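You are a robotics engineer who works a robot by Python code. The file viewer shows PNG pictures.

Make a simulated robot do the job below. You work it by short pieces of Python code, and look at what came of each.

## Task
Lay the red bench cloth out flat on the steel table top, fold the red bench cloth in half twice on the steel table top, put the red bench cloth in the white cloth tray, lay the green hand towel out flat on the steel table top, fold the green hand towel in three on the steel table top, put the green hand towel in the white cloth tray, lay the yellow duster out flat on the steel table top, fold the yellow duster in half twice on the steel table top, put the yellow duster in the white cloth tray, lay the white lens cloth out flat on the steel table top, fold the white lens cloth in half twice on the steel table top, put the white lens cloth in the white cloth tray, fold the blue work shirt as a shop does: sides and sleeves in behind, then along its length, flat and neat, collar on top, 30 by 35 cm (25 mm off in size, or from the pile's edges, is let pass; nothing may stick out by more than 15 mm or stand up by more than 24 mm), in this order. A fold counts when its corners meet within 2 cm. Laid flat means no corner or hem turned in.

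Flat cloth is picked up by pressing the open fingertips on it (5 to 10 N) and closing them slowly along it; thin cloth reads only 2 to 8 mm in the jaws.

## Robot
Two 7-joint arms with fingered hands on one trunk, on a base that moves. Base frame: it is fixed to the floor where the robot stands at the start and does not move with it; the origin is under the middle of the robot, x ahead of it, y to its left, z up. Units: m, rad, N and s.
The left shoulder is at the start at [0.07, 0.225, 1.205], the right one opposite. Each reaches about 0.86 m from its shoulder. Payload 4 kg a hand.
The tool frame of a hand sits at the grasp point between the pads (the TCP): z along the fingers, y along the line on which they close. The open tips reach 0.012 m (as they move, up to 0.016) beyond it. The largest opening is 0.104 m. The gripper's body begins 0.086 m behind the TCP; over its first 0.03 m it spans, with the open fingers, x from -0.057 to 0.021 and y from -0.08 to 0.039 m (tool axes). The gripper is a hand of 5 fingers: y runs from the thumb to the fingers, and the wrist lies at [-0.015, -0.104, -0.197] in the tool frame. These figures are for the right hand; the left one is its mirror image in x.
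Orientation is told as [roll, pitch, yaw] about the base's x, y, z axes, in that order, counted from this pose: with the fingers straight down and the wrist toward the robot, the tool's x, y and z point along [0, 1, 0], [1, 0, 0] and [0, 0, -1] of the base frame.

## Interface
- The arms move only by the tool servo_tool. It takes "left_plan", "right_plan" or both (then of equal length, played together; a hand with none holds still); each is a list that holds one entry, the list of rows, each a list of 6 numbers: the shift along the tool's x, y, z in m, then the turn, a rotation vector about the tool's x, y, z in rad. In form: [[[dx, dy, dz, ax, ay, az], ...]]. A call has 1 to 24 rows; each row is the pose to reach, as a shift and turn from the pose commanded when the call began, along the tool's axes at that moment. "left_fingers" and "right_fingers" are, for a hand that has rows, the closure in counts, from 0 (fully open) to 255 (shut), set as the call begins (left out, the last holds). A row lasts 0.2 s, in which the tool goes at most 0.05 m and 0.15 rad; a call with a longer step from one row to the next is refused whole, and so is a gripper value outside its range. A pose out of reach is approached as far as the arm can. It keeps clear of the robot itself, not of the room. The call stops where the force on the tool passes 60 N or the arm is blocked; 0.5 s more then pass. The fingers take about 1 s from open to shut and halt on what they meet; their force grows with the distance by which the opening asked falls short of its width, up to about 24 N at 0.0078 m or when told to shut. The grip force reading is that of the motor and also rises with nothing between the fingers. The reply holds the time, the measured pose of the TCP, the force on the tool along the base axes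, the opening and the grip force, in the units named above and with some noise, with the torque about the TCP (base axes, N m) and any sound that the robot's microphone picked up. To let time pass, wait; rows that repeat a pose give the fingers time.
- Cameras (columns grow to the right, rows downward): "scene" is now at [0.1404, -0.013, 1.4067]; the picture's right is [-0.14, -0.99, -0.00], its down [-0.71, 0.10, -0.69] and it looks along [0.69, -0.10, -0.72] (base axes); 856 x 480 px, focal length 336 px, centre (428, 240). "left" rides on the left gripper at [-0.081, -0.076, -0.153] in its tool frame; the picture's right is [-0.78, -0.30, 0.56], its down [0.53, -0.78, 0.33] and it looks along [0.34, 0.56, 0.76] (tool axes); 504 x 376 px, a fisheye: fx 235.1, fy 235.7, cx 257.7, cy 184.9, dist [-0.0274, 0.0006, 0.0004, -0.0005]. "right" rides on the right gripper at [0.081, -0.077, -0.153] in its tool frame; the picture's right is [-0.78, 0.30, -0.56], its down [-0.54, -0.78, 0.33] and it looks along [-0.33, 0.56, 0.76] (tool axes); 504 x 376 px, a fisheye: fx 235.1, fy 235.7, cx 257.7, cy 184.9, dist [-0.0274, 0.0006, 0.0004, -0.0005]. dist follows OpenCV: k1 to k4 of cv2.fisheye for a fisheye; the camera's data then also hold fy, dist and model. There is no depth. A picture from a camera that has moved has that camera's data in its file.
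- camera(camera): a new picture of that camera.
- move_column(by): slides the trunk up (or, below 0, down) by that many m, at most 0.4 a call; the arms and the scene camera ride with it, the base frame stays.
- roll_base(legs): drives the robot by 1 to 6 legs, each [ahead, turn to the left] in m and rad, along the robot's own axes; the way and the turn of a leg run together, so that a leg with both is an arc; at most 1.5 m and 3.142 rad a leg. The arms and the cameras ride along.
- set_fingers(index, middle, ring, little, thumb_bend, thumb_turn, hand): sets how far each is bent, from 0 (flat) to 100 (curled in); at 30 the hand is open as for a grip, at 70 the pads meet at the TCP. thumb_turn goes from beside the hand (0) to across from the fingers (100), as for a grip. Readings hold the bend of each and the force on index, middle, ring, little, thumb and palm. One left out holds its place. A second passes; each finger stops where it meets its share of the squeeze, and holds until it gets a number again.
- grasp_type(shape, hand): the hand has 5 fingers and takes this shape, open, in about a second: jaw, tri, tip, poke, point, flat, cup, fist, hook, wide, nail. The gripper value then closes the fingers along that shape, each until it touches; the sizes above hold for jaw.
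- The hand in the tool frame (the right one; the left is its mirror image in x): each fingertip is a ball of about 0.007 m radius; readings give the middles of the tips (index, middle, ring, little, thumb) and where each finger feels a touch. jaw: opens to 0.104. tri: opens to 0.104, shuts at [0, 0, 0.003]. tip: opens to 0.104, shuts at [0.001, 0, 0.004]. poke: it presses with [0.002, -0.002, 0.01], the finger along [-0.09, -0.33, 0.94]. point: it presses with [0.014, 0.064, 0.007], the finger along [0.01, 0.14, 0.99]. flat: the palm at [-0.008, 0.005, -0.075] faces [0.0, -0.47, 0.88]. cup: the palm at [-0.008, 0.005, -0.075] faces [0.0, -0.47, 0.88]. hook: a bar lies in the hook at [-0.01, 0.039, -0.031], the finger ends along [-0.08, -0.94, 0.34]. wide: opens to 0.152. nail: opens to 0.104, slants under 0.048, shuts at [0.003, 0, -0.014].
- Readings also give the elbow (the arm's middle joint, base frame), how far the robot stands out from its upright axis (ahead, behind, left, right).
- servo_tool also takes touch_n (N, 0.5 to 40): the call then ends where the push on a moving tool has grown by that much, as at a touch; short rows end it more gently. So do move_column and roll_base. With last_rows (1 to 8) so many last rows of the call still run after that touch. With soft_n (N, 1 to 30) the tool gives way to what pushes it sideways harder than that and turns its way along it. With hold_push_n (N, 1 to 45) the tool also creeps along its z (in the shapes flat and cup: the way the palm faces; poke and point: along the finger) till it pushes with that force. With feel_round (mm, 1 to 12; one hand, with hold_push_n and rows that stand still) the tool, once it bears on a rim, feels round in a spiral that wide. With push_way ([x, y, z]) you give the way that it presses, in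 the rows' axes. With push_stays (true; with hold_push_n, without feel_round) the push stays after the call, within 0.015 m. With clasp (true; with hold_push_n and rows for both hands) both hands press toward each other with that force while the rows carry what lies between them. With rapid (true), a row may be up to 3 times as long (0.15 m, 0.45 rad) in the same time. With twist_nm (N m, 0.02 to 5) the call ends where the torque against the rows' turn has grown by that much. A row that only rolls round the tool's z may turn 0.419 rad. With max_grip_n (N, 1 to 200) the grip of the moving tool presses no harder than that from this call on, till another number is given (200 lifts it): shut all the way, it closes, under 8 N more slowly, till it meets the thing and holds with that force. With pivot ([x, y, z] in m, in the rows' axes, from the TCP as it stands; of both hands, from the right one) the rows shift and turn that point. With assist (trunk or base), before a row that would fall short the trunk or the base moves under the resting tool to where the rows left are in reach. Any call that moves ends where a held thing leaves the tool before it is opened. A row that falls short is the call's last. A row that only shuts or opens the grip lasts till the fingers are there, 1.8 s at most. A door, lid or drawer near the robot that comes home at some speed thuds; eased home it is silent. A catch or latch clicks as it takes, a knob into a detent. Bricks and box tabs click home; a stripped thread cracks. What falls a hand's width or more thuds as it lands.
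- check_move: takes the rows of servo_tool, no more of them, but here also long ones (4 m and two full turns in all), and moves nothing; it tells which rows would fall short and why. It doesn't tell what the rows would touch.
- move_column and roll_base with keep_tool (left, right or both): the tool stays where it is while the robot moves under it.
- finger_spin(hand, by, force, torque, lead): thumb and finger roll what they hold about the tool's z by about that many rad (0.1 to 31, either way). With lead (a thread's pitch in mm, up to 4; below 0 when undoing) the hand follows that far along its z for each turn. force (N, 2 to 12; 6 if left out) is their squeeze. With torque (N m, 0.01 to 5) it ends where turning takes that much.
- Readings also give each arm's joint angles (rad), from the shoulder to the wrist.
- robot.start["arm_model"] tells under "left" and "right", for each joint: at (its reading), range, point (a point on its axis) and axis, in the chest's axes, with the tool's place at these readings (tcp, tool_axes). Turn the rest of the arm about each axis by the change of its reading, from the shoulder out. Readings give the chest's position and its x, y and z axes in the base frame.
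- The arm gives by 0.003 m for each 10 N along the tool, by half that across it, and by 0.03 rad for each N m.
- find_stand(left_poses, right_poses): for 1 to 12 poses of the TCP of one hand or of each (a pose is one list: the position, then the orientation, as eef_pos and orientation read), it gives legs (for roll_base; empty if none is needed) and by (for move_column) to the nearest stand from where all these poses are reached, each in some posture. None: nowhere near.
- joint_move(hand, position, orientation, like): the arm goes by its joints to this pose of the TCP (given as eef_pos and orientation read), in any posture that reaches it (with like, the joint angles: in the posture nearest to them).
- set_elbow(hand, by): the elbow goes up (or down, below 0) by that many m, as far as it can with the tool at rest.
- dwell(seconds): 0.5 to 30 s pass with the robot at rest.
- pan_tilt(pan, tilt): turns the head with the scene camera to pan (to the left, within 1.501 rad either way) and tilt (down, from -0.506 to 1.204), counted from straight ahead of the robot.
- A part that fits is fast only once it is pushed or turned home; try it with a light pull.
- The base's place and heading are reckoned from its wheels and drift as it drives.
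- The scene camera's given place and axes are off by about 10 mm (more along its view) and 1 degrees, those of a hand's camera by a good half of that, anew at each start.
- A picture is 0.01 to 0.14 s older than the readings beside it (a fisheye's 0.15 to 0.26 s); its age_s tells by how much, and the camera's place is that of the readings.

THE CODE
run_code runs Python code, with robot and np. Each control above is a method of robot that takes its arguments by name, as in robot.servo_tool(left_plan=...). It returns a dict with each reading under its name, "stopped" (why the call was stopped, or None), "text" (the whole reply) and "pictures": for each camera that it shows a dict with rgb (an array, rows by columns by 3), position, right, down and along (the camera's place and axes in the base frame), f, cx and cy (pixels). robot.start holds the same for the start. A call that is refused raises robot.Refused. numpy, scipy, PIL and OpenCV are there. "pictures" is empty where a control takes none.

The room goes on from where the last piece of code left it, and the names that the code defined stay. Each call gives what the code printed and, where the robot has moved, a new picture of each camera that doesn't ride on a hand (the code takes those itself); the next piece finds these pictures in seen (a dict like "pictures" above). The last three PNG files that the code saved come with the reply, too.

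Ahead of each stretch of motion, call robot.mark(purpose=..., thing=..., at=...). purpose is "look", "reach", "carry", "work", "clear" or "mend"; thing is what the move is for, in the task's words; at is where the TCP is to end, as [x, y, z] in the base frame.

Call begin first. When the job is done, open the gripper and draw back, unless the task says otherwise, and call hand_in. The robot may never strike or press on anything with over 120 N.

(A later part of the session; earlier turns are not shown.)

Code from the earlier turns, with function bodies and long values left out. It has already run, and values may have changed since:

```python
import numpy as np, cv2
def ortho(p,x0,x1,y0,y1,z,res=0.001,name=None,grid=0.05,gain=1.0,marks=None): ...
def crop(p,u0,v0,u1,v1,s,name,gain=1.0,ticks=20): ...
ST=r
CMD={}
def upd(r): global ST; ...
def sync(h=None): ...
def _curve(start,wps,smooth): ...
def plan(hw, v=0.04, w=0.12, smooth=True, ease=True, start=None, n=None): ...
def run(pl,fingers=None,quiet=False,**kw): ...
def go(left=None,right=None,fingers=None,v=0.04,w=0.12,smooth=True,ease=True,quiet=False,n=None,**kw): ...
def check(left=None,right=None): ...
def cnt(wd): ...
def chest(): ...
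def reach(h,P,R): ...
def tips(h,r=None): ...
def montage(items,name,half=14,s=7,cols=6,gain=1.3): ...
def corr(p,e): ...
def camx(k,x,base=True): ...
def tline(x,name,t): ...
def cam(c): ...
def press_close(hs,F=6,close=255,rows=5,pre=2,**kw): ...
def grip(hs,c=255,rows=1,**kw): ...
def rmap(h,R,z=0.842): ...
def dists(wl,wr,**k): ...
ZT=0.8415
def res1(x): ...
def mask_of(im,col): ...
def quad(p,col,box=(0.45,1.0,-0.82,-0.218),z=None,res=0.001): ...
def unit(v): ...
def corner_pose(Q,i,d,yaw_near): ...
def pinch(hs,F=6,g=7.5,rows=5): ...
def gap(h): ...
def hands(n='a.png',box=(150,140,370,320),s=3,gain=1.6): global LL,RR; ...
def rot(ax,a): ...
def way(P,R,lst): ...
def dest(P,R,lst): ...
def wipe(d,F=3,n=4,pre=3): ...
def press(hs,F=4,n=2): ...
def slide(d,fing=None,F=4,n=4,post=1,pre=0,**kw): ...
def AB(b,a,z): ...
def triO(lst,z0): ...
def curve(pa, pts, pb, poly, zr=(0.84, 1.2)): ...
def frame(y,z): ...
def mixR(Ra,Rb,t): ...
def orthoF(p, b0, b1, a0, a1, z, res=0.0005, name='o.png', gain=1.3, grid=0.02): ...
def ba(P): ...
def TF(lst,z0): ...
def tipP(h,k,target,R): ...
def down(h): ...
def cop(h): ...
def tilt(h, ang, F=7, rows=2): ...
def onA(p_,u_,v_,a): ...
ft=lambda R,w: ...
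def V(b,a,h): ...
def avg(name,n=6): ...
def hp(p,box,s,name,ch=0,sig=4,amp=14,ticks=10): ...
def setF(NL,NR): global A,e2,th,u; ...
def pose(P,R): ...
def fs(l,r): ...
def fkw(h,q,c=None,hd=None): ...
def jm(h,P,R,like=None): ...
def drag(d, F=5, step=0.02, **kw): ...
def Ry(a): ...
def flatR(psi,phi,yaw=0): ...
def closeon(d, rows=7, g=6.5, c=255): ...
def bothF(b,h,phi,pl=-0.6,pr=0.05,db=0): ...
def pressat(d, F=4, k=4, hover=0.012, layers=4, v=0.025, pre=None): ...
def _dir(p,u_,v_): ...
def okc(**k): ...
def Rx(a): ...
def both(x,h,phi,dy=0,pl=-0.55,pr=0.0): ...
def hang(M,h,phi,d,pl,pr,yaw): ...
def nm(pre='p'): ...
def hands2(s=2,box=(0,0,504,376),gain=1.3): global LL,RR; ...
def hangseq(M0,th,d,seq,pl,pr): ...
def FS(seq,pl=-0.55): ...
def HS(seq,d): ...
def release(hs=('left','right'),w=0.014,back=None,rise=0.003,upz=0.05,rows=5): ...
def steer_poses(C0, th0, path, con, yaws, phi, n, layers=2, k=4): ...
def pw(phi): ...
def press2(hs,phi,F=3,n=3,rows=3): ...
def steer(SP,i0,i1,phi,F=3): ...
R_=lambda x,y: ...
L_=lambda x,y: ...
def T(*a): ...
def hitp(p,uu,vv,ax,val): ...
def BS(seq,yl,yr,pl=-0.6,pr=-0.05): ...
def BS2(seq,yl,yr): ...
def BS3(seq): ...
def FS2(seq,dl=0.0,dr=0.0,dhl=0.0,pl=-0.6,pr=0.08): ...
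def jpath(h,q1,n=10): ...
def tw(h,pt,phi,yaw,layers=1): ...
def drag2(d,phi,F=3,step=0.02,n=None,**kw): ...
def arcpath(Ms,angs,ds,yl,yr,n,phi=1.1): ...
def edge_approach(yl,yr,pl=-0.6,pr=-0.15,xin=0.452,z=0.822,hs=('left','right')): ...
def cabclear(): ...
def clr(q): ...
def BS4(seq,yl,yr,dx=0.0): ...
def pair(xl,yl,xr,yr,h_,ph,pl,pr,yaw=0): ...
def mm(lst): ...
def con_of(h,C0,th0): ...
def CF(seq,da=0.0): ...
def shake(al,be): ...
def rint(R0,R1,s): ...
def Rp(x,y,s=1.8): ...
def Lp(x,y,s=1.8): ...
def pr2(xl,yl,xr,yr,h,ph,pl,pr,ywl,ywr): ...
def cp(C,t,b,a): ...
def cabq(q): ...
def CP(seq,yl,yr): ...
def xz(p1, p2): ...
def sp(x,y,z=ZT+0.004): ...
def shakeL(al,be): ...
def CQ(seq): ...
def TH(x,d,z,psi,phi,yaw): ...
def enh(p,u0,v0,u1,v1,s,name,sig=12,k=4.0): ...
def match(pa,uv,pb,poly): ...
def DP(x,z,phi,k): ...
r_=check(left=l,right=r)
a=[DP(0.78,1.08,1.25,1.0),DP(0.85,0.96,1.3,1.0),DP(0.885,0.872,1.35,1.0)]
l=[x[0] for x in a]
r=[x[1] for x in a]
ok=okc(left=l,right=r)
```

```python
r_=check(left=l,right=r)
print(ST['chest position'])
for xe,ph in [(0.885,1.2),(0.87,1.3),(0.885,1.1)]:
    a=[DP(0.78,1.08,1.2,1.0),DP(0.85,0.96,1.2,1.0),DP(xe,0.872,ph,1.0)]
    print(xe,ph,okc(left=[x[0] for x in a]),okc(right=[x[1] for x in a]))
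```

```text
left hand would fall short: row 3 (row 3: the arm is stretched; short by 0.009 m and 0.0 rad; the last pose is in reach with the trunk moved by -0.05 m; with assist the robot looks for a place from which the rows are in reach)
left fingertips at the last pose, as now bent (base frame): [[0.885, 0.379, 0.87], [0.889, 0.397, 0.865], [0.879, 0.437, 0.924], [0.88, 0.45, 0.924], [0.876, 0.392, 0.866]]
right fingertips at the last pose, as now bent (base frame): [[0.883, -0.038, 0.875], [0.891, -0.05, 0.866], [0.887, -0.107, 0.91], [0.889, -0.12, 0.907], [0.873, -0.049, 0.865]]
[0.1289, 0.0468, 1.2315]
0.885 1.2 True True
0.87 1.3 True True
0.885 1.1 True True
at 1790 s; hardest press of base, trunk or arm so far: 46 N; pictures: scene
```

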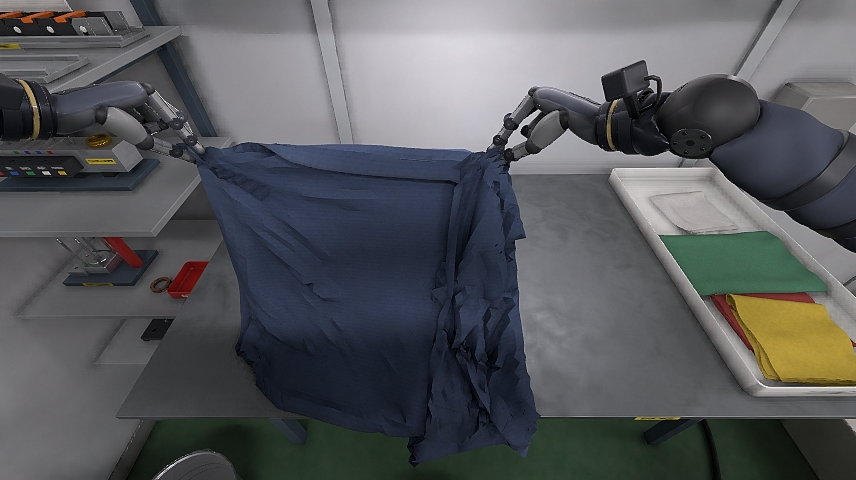

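```python
a=[DP(0.78,1.08,1.2,1.0),DP(0.85,0.96,1.2,1.0),DP(0.885,0.875,1.2,1.0)]
l=[x[0] for x in a]; r=[x[1] for x in a]
ok=okc(left=l,right=r); print(ok)
if ok:
    go(left=l,right=r,v=0.025)
    print(gap('left'),gap('right'),cabclear())
    upd(robot.pan_tilt(pan=0.0,tilt=0.9))
    S=avg('scene',4); crop(S,168,100,688,440,3,nm('c'),gain=2.2,ticks=20)
    hands2(s=1.8,gain=1.9)
```

```text
True
left p [0.8836, 0.3896, 0.8731] o [-0.3, -0.373, -0.252] F [-0.5, -2.1, -0.1] w 0.0001 gf 14.0 ff [0.0, 0.0, 0.1, 0.2, 0.0, 0.0] el [0.457, 0.4167, 1.0999]
right p [0.8845, -0.0471, 0.8769] o [0.608, -0.369, 0.249] F [-0.4, 2.4, 0.0] w 0.0 gf 13.9 ff [0.0, 0.0, 0.1, 0.0, 0.0, 0.0] el [0.4704, -0.2588, 1.0525]
t 1793.9 stopped None 
[0.0162, 0.0141] [0.0178, 0.0187] 0.397
at 1795 s; hardest press of base, trunk or arm so far: 46 N; pictures: scene, c561.png, h562.png
```

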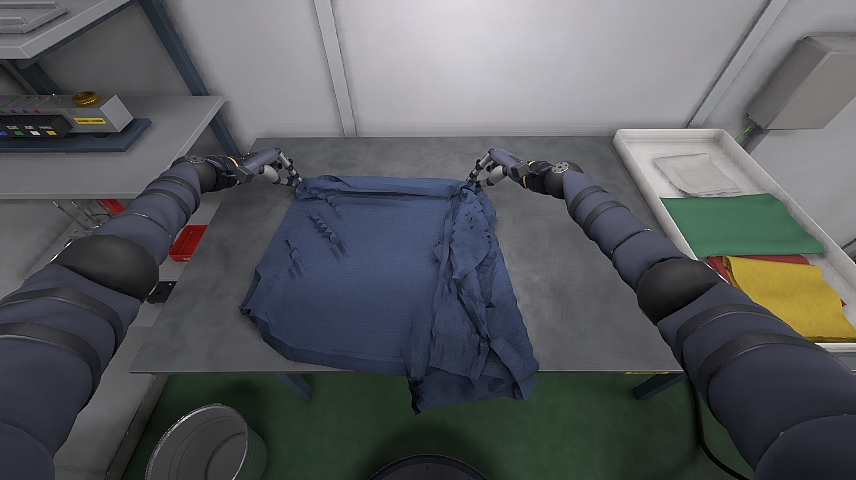

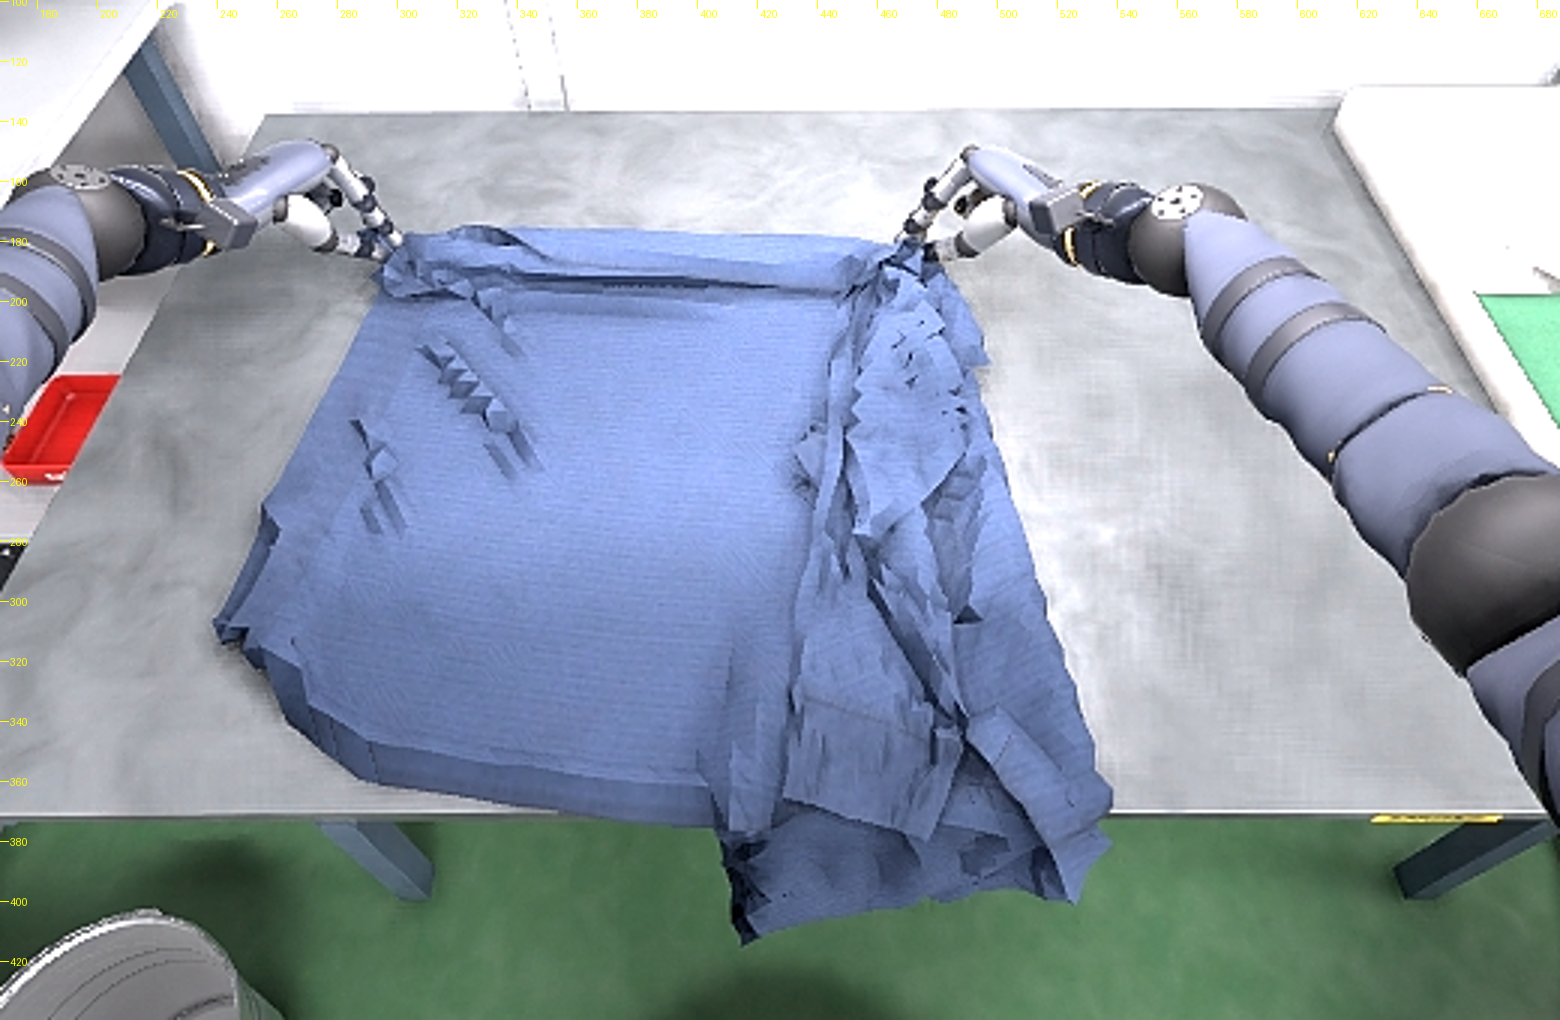

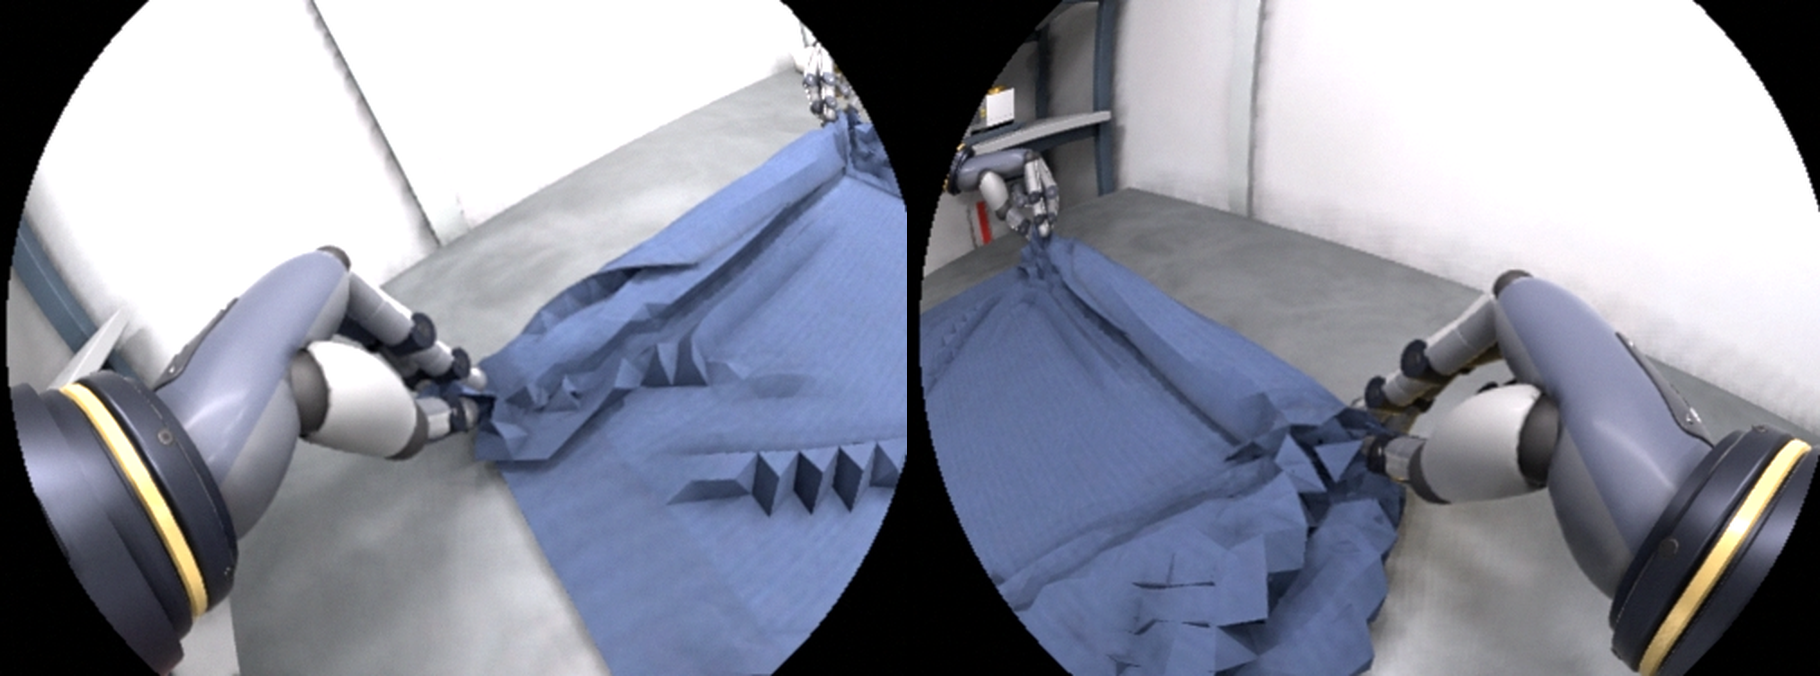

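```python
S=avg('scene',8)
ortho(S,0.33,0.98,-0.25,0.5,ZT+0.006,res=0.0005,name=nm('o'),grid=0.05,gain=2.4)
crop(S,390,170,560,425,5,nm('c'),gain=2.6,ticks=20)
crop(S,225,250,425,385,7,nm('c'),gain=2.6,ticks=20)
```

```text
at 1795 s; hardest press of base, trunk or arm so far: 46 N; pictures: o563.png, c564.png, c565.png
```

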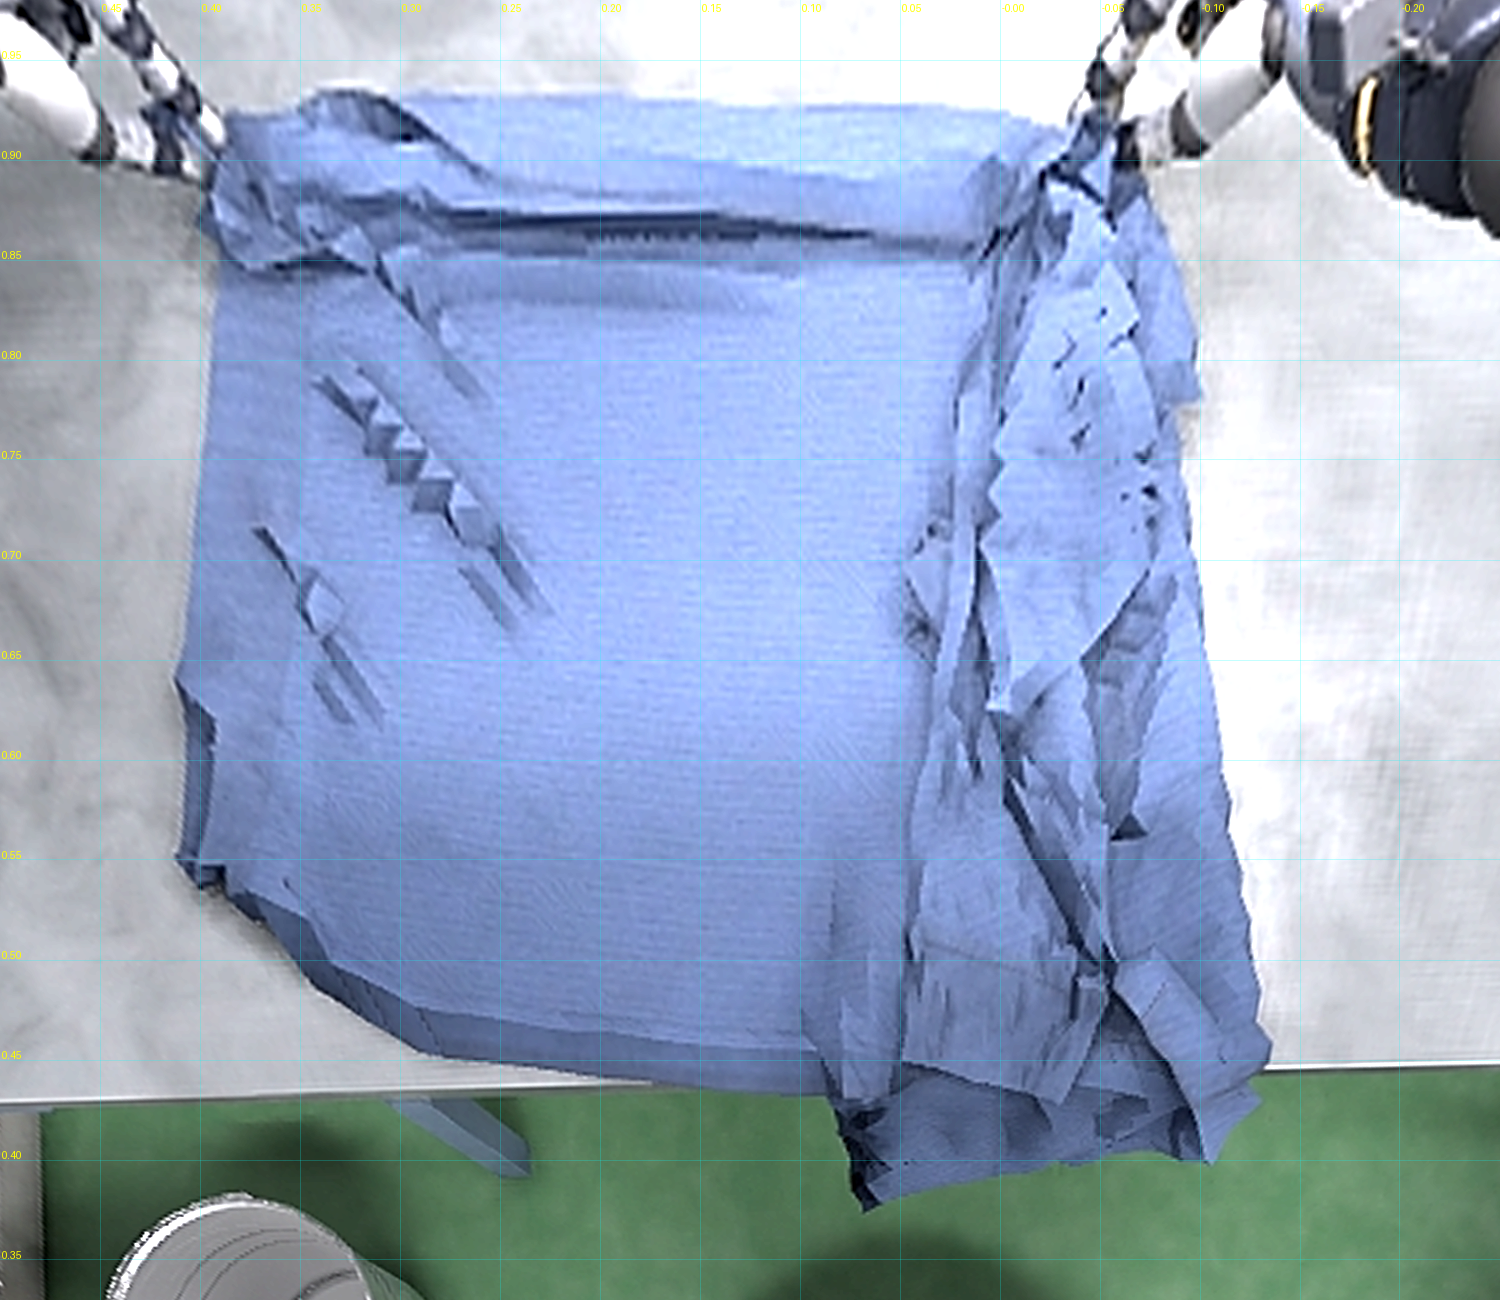

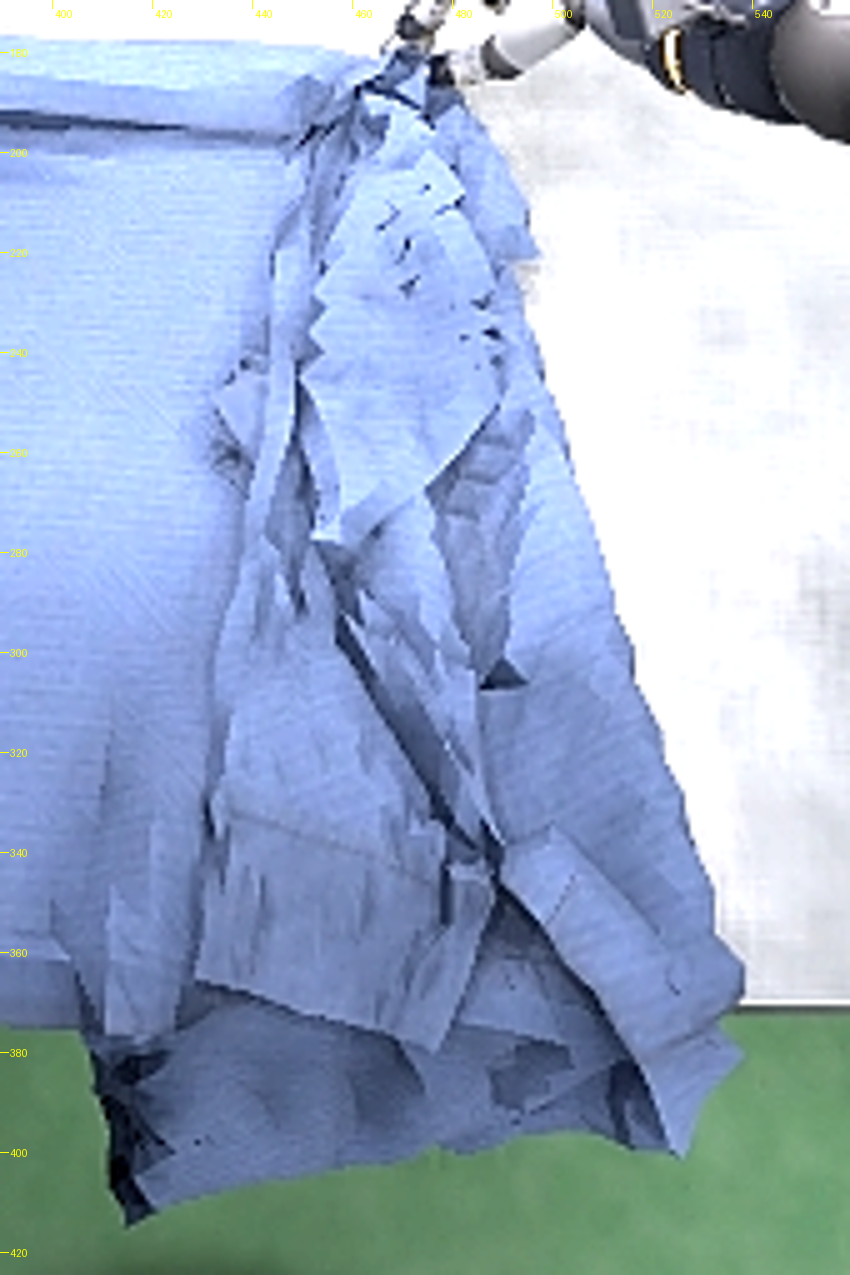

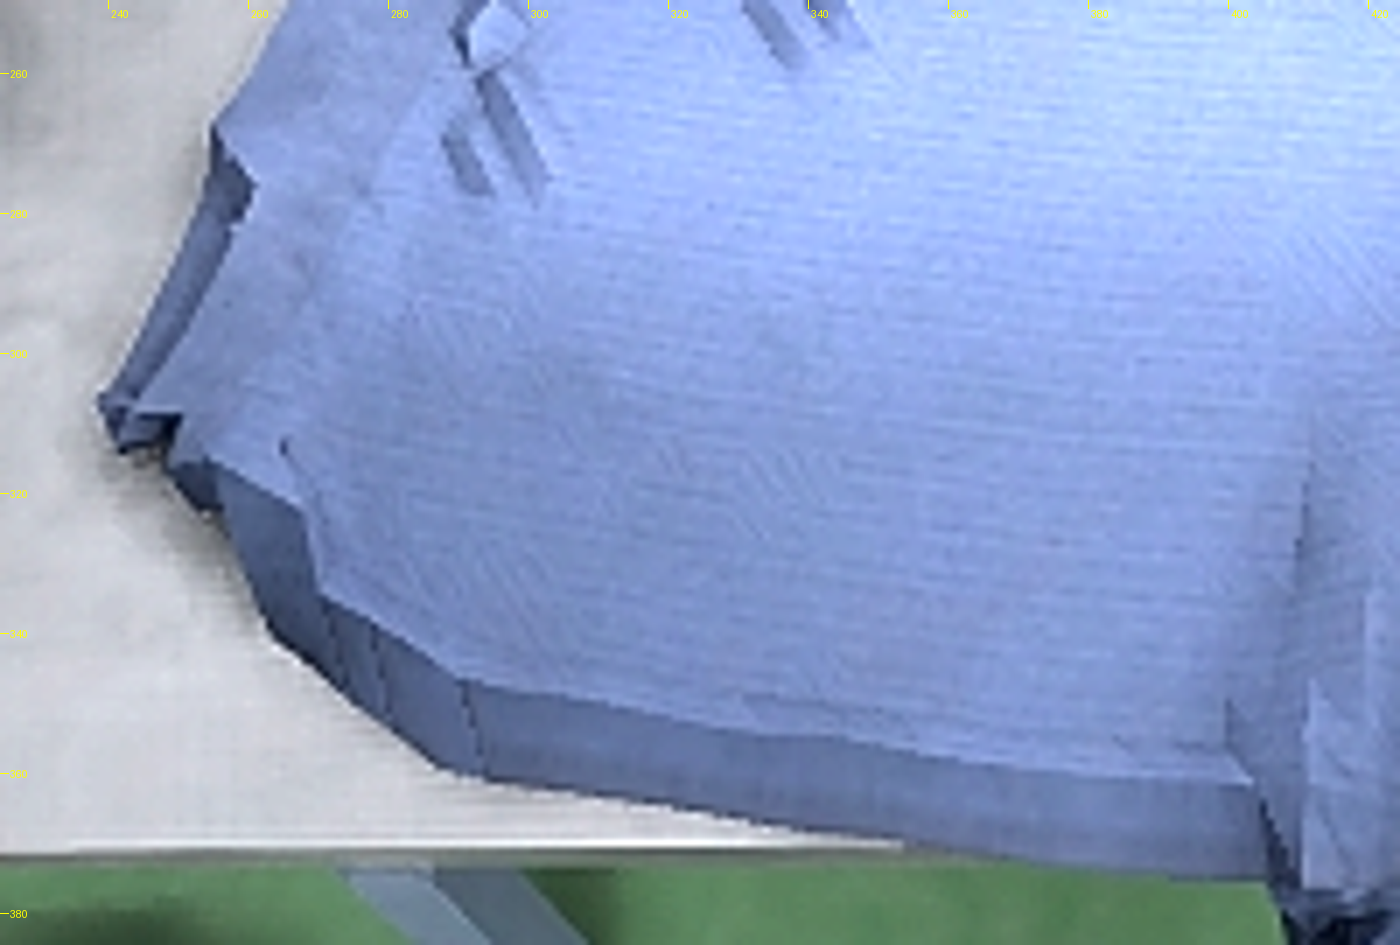

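```python
robot.mark(purpose='reach',thing='blue work shirt',at=[0.78,-0.17,0.98])
release(hs=('right',),w=0.04,rise=0.004,rows=4)
P0,R0=CMD['right']
r=[(P0+np.array([0.005,-0.035,0.035]),R0),(np.array([0.79,-0.19,0.98]),flatR(0.1,1.2,0.5))]
ok=okc(right=r); print(ok)
if ok:
    go(right=r,v=0.035)
    S=avg('scene',6); crop(S,390,150,590,425,5,nm('c'),gain=2.6,ticks=20)
    RR=avg('right',4); crop(RR,0,0,504,376,3,nm('c'),gain=2.0,ticks=20)
```

```text
[[0.0571, 0.0564]]
True
right p [0.7908, -0.1898, 0.9759] o [0.099, -0.37, 0.497] F [0.2, 0.7, -0.4] w 0.0405 gf 0.1 ff [0.0, 0.1, 0.0, 0.0, 0.0, 0.0] el [0.3839, -0.4413, 1.1444]
t 1799.3 stopped None
at 1799 s; hardest press of base, trunk or arm so far: 46 N; pictures: scene, c566.png, c567.png
```

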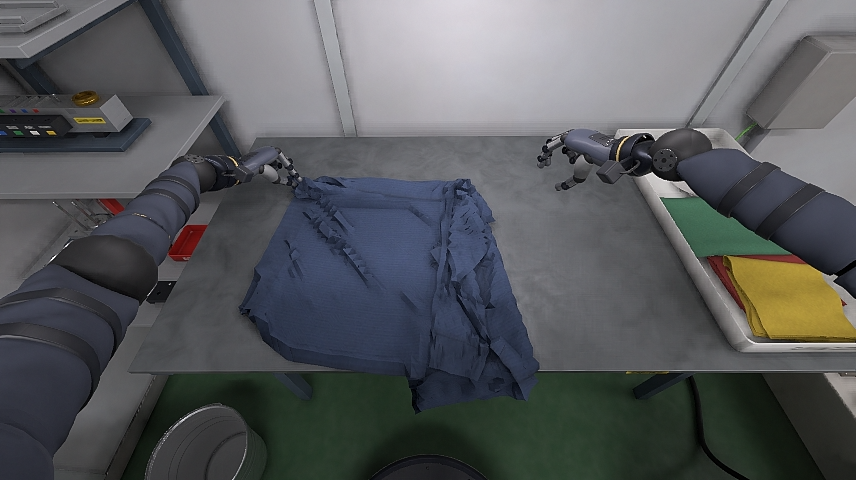

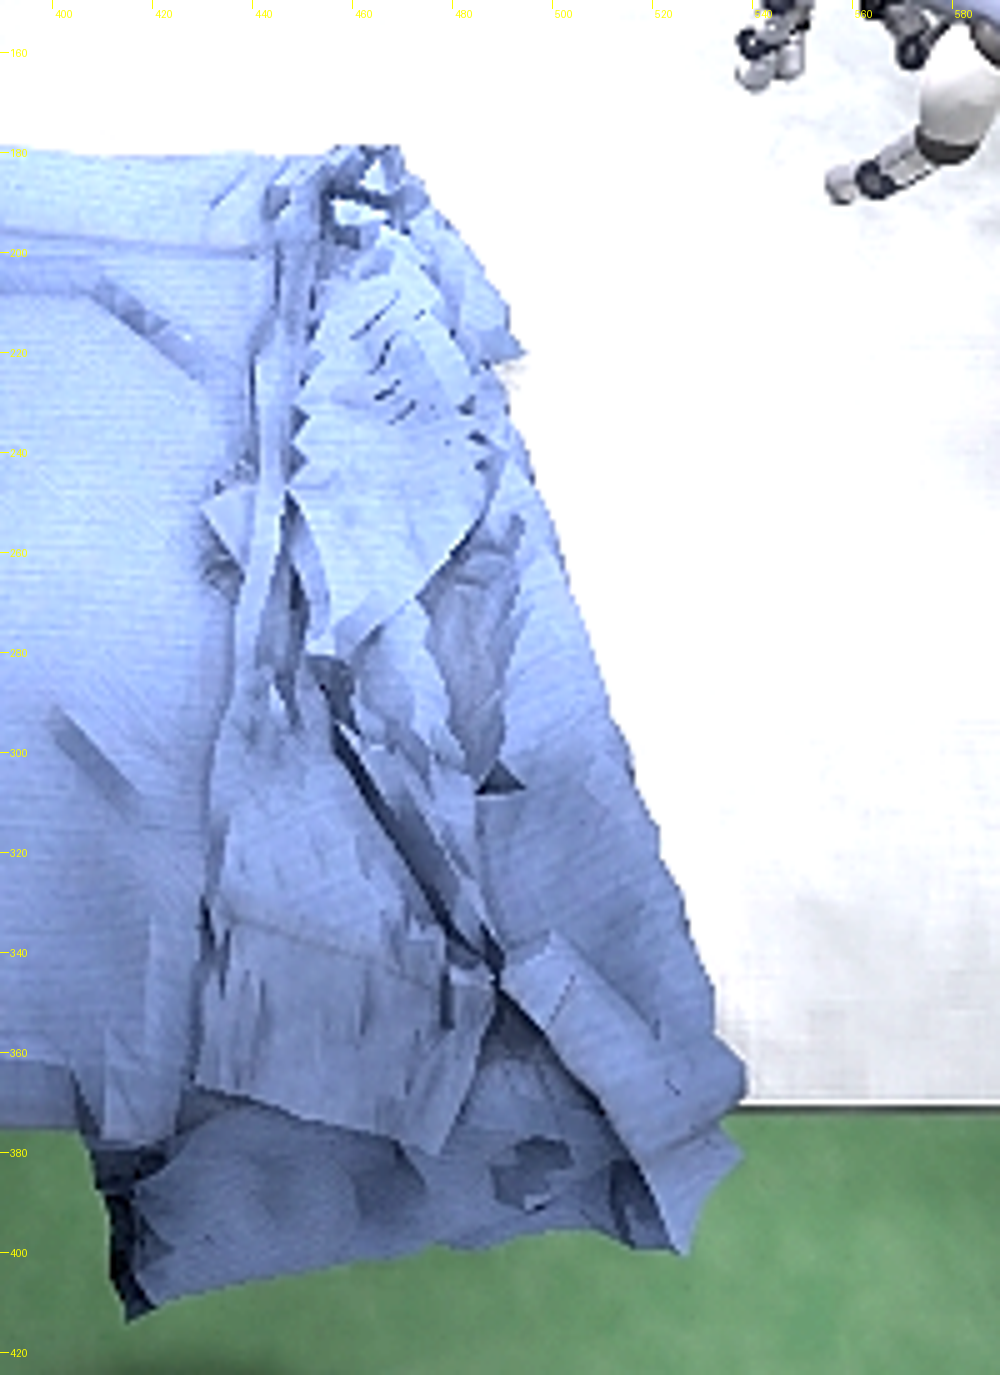

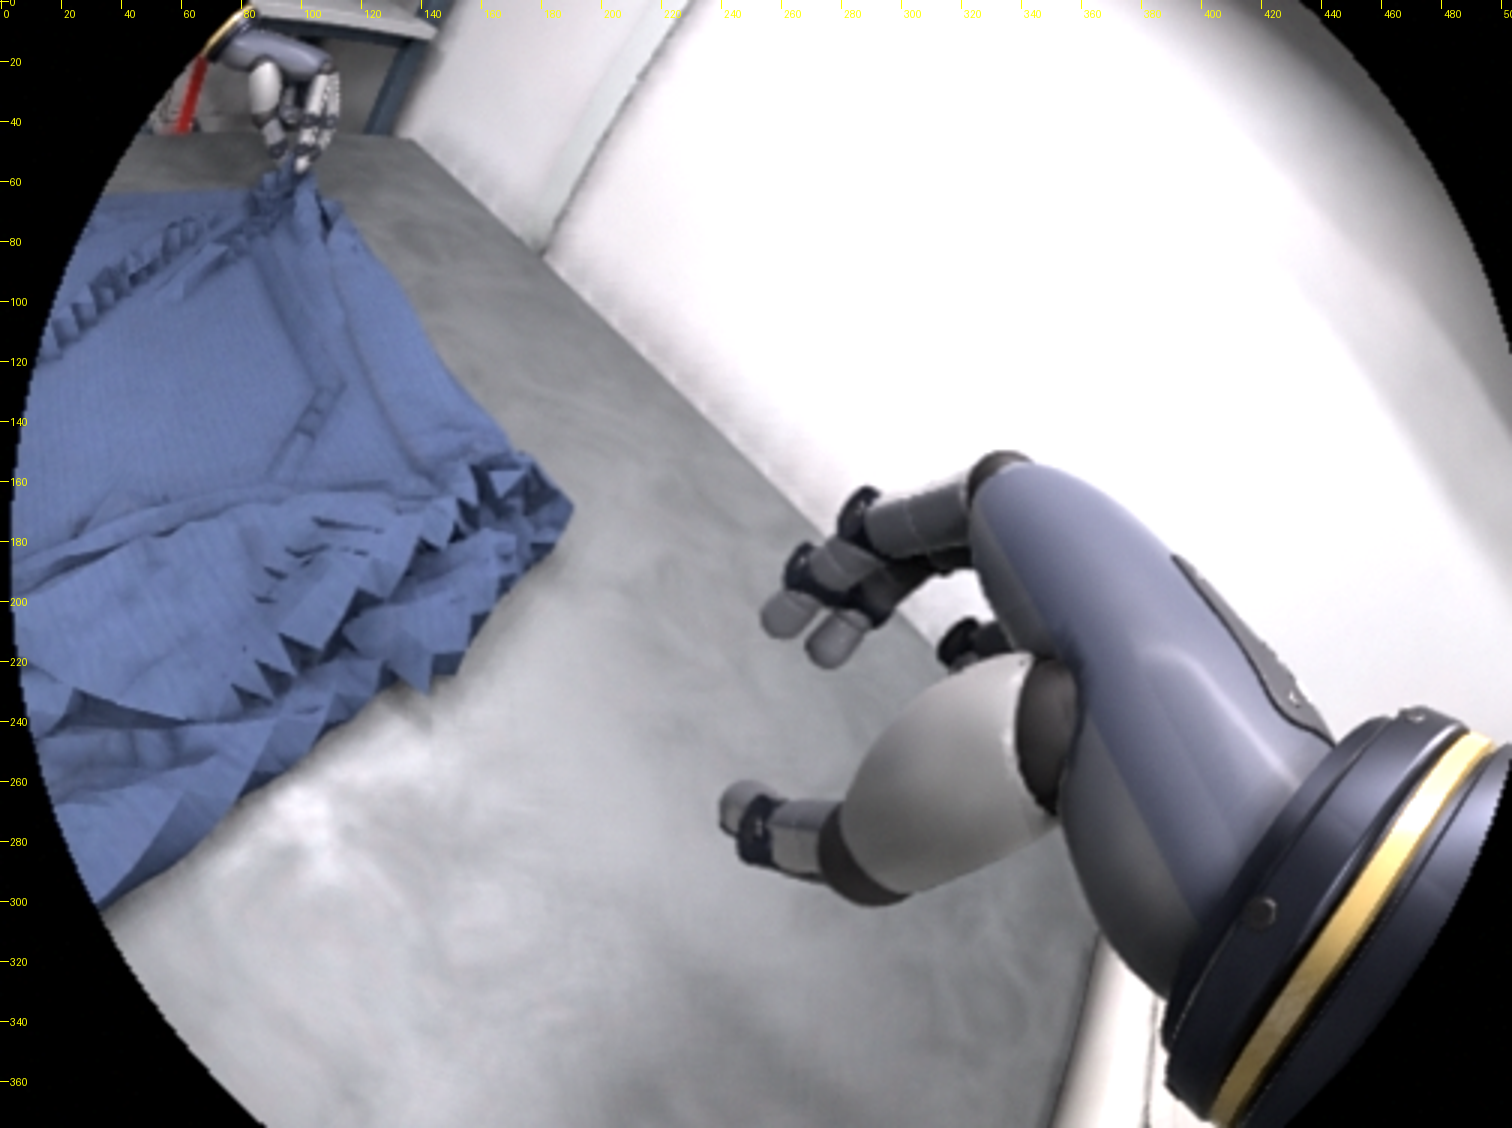

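```python
RR=avg('right',8); crop(RR,20,140,210,300,7,nm('c'),gain=2.2,ticks=10)
T((S,494.5,220),(RR,143,231)); T((S,469,179),(RR,191,169)); T((S,491,212),(RR,153,223)); T((S,489,224),(RR,124,232)); T((S,453,280),(RR,8,222))
```

```text
[ 0.7738 -0.0923  0.8556] [0.0011, 0.0011]
[ 0.8988 -0.0396  0.8681] [0.0005, 0.0005]
[ 0.7951 -0.0872  0.8559] [0.0036, 0.0036]
[ 0.7544 -0.0803  0.8575] [0.0057, 0.0057]
[0.6167 0.0012 0.8436] [0.0052, 0.0052]
at 1799 s; hardest press of base, trunk or arm so far: 46 N; pictures: c568.png
```

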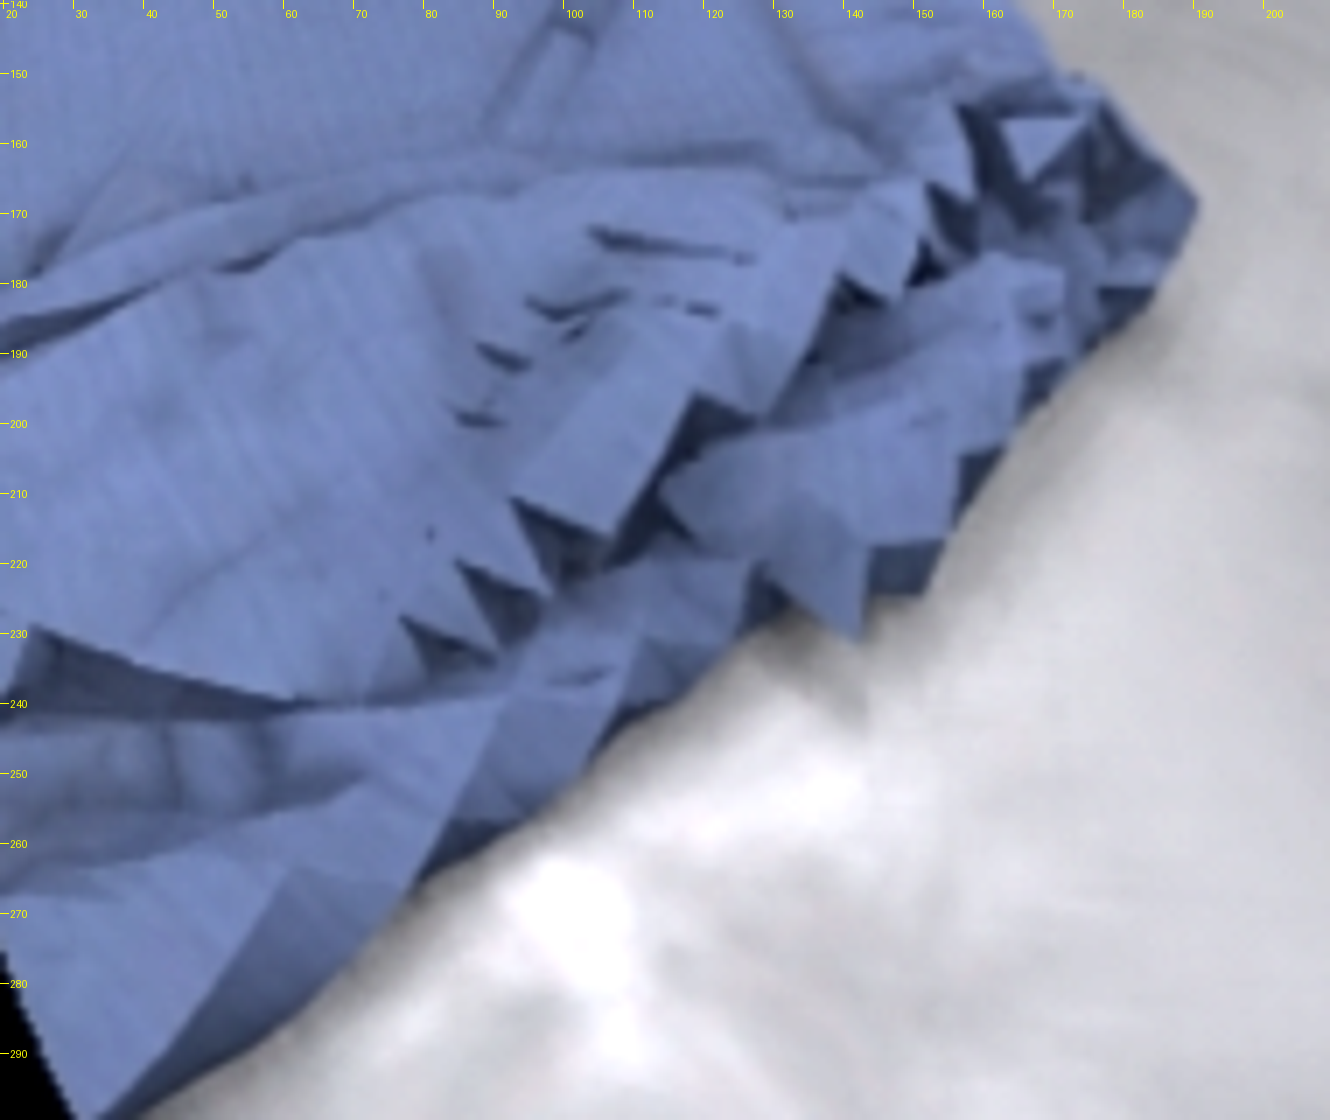

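```python
S=avg('scene',16); RR=avg('right',16)
enh(S,420,170,550,410,6,nm('e'),sig=3,k=9)
enh(RR,0,140,200,310,7,nm('e'),sig=4,k=9)
```

```text
at 1799 s; hardest press of base, trunk or arm so far: 46 N; pictures: e569.png, e570.png
```

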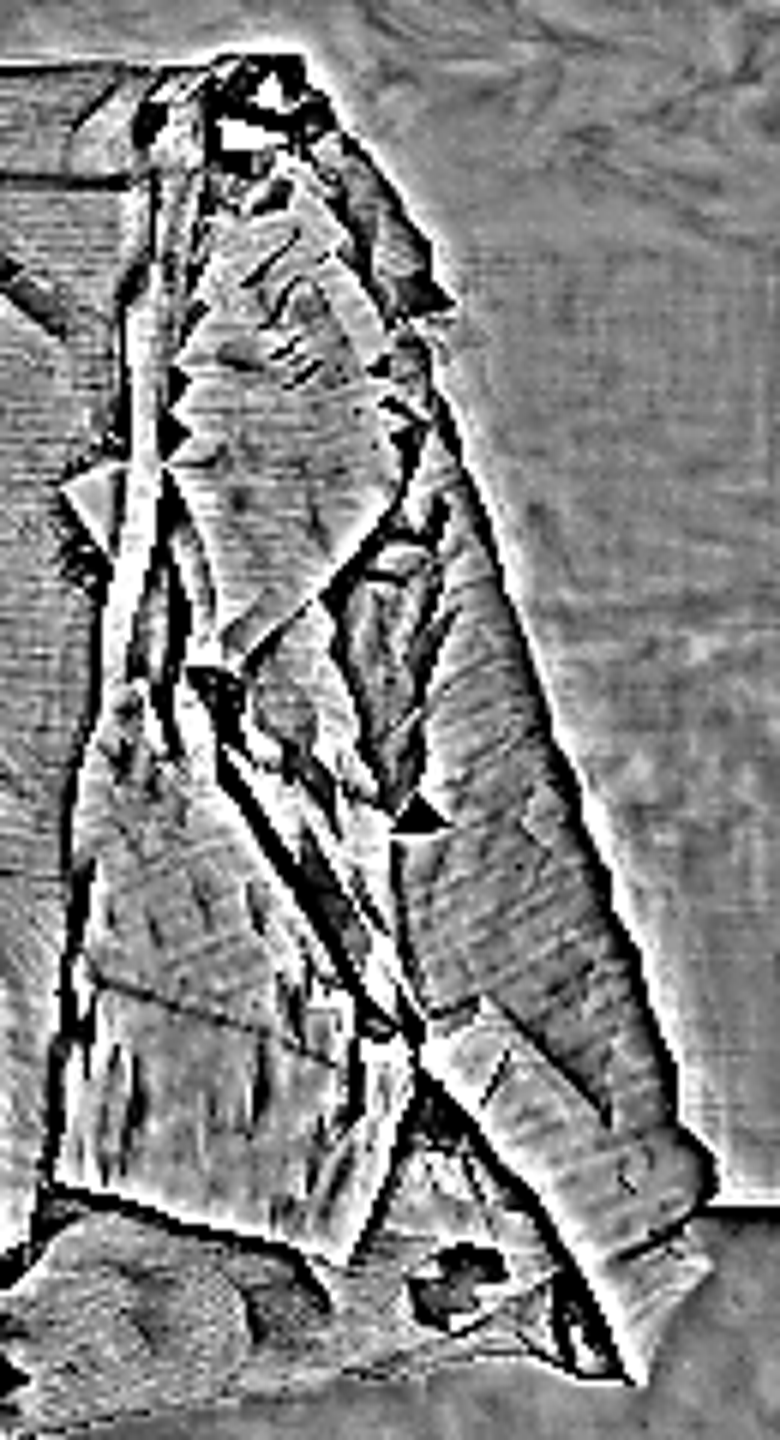

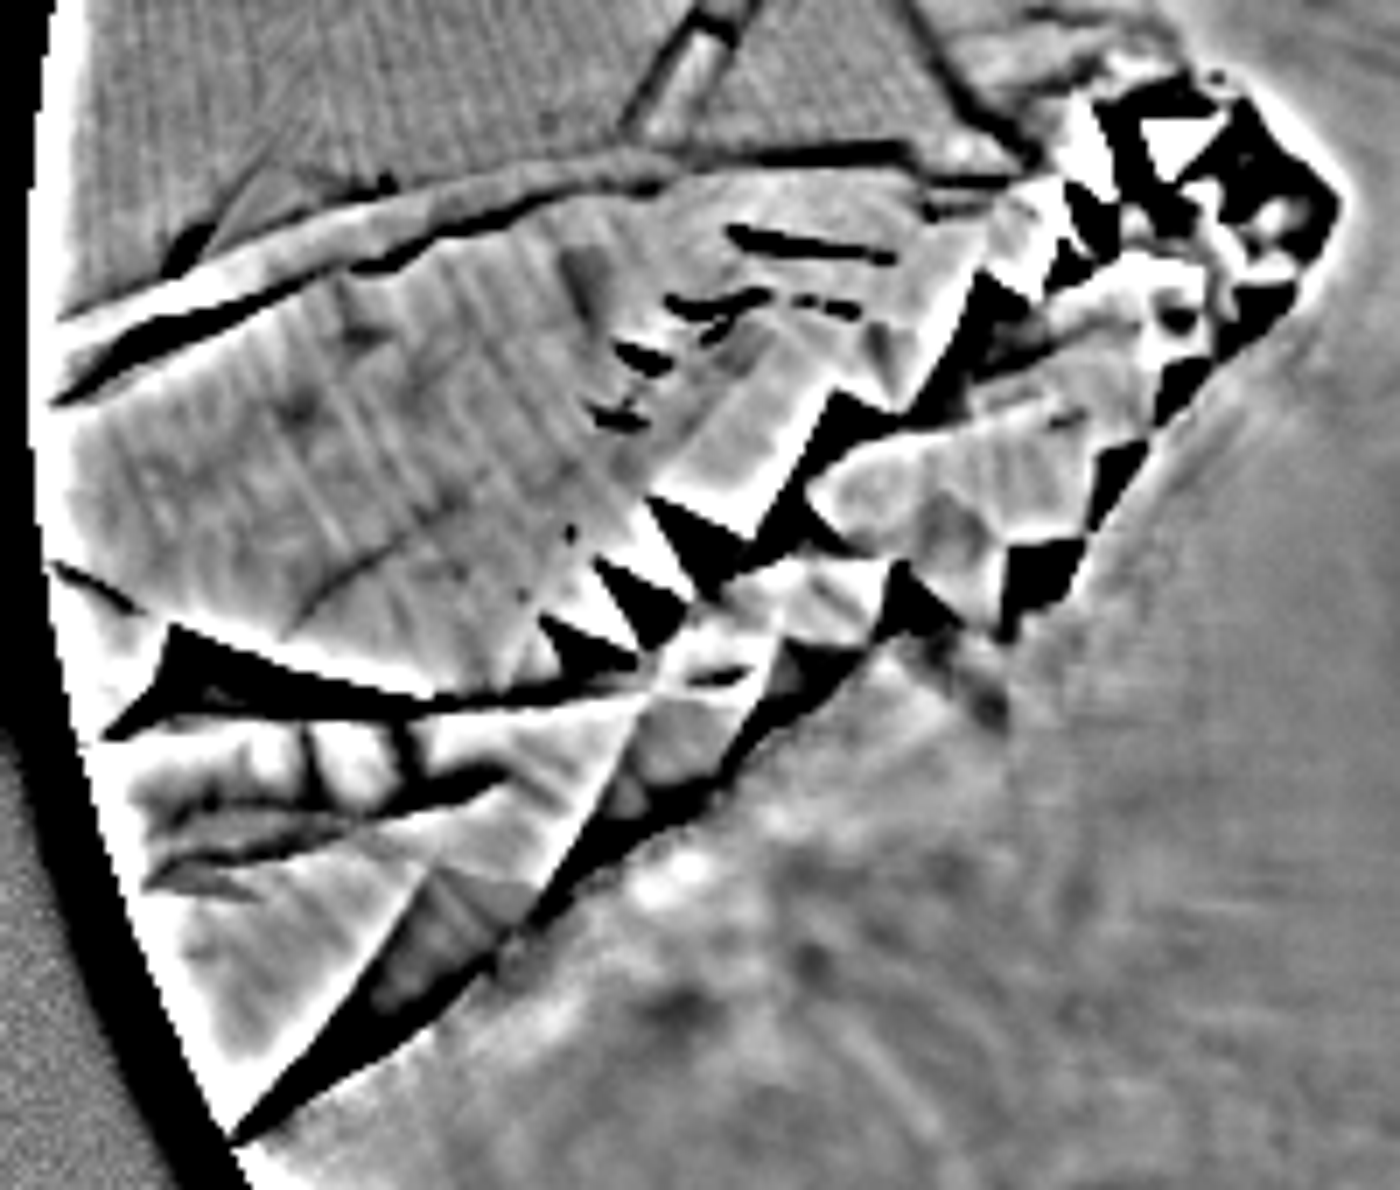

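```python
for ph,yw in [(1.4,0.6),(1.3,1.0),(1.0,0.8),(1.0,1.1),(0.7,0.9),(0.5,0.9)]:
    R=flatR(0,ph,yw)
    print(ph,yw,okc(right=[(np.array([0.53,-0.08,0.96]),R),(np.array([0.475,0.0,0.865]),R)]))
```

```text
1.4 0.6 True
1.3 1.0 True
1.0 0.8 True
1.0 1.1 True
0.7 0.9 True
0.5 0.9 True
at 1799 s; hardest press of base, trunk or arm so far: 46 N; pictures: scene
```

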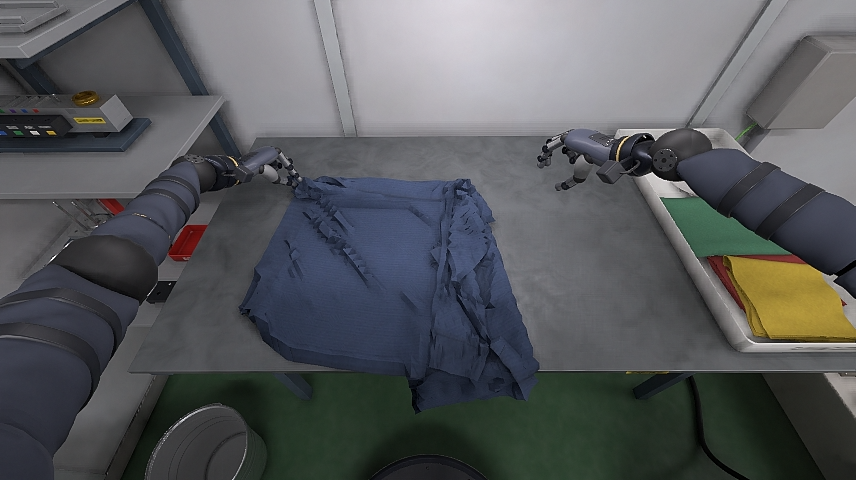

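```python
robot.mark(purpose='reach',thing='blue work shirt',at=[0.44,-0.02,0.865])
Ra=flatR(0,0.75,0.75)
r=[(np.array([0.58,-0.15,0.98]),flatR(0,1.0,0.7)),(np.array([0.44,-0.05,0.92]),Ra)]
ok=okc(right=r); print(ok)
if ok:
    go(right=r,v=0.035)
    print(cabclear())
    S2=avg('scene',3)
    RR=avg('right',6); crop(RR,0,0,504,376,3,nm('c'),gain=2.0,ticks=20)
```

```text
True
right p [0.4408, -0.0478, 0.9196] o [-0.013, -0.817, 0.755] F [-1.3, 0.0, 0.2] w 0.0405 gf 0.0 ff [0.0, 0.1, 0.0, 0.0, 0.0, 0.1] el [0.0606, -0.3984, 1.0362]
t 1802.9 stopped None 
0.21
at 1803 s; hardest press of base, trunk or arm so far: 46 N; pictures: scene, c571.png
```

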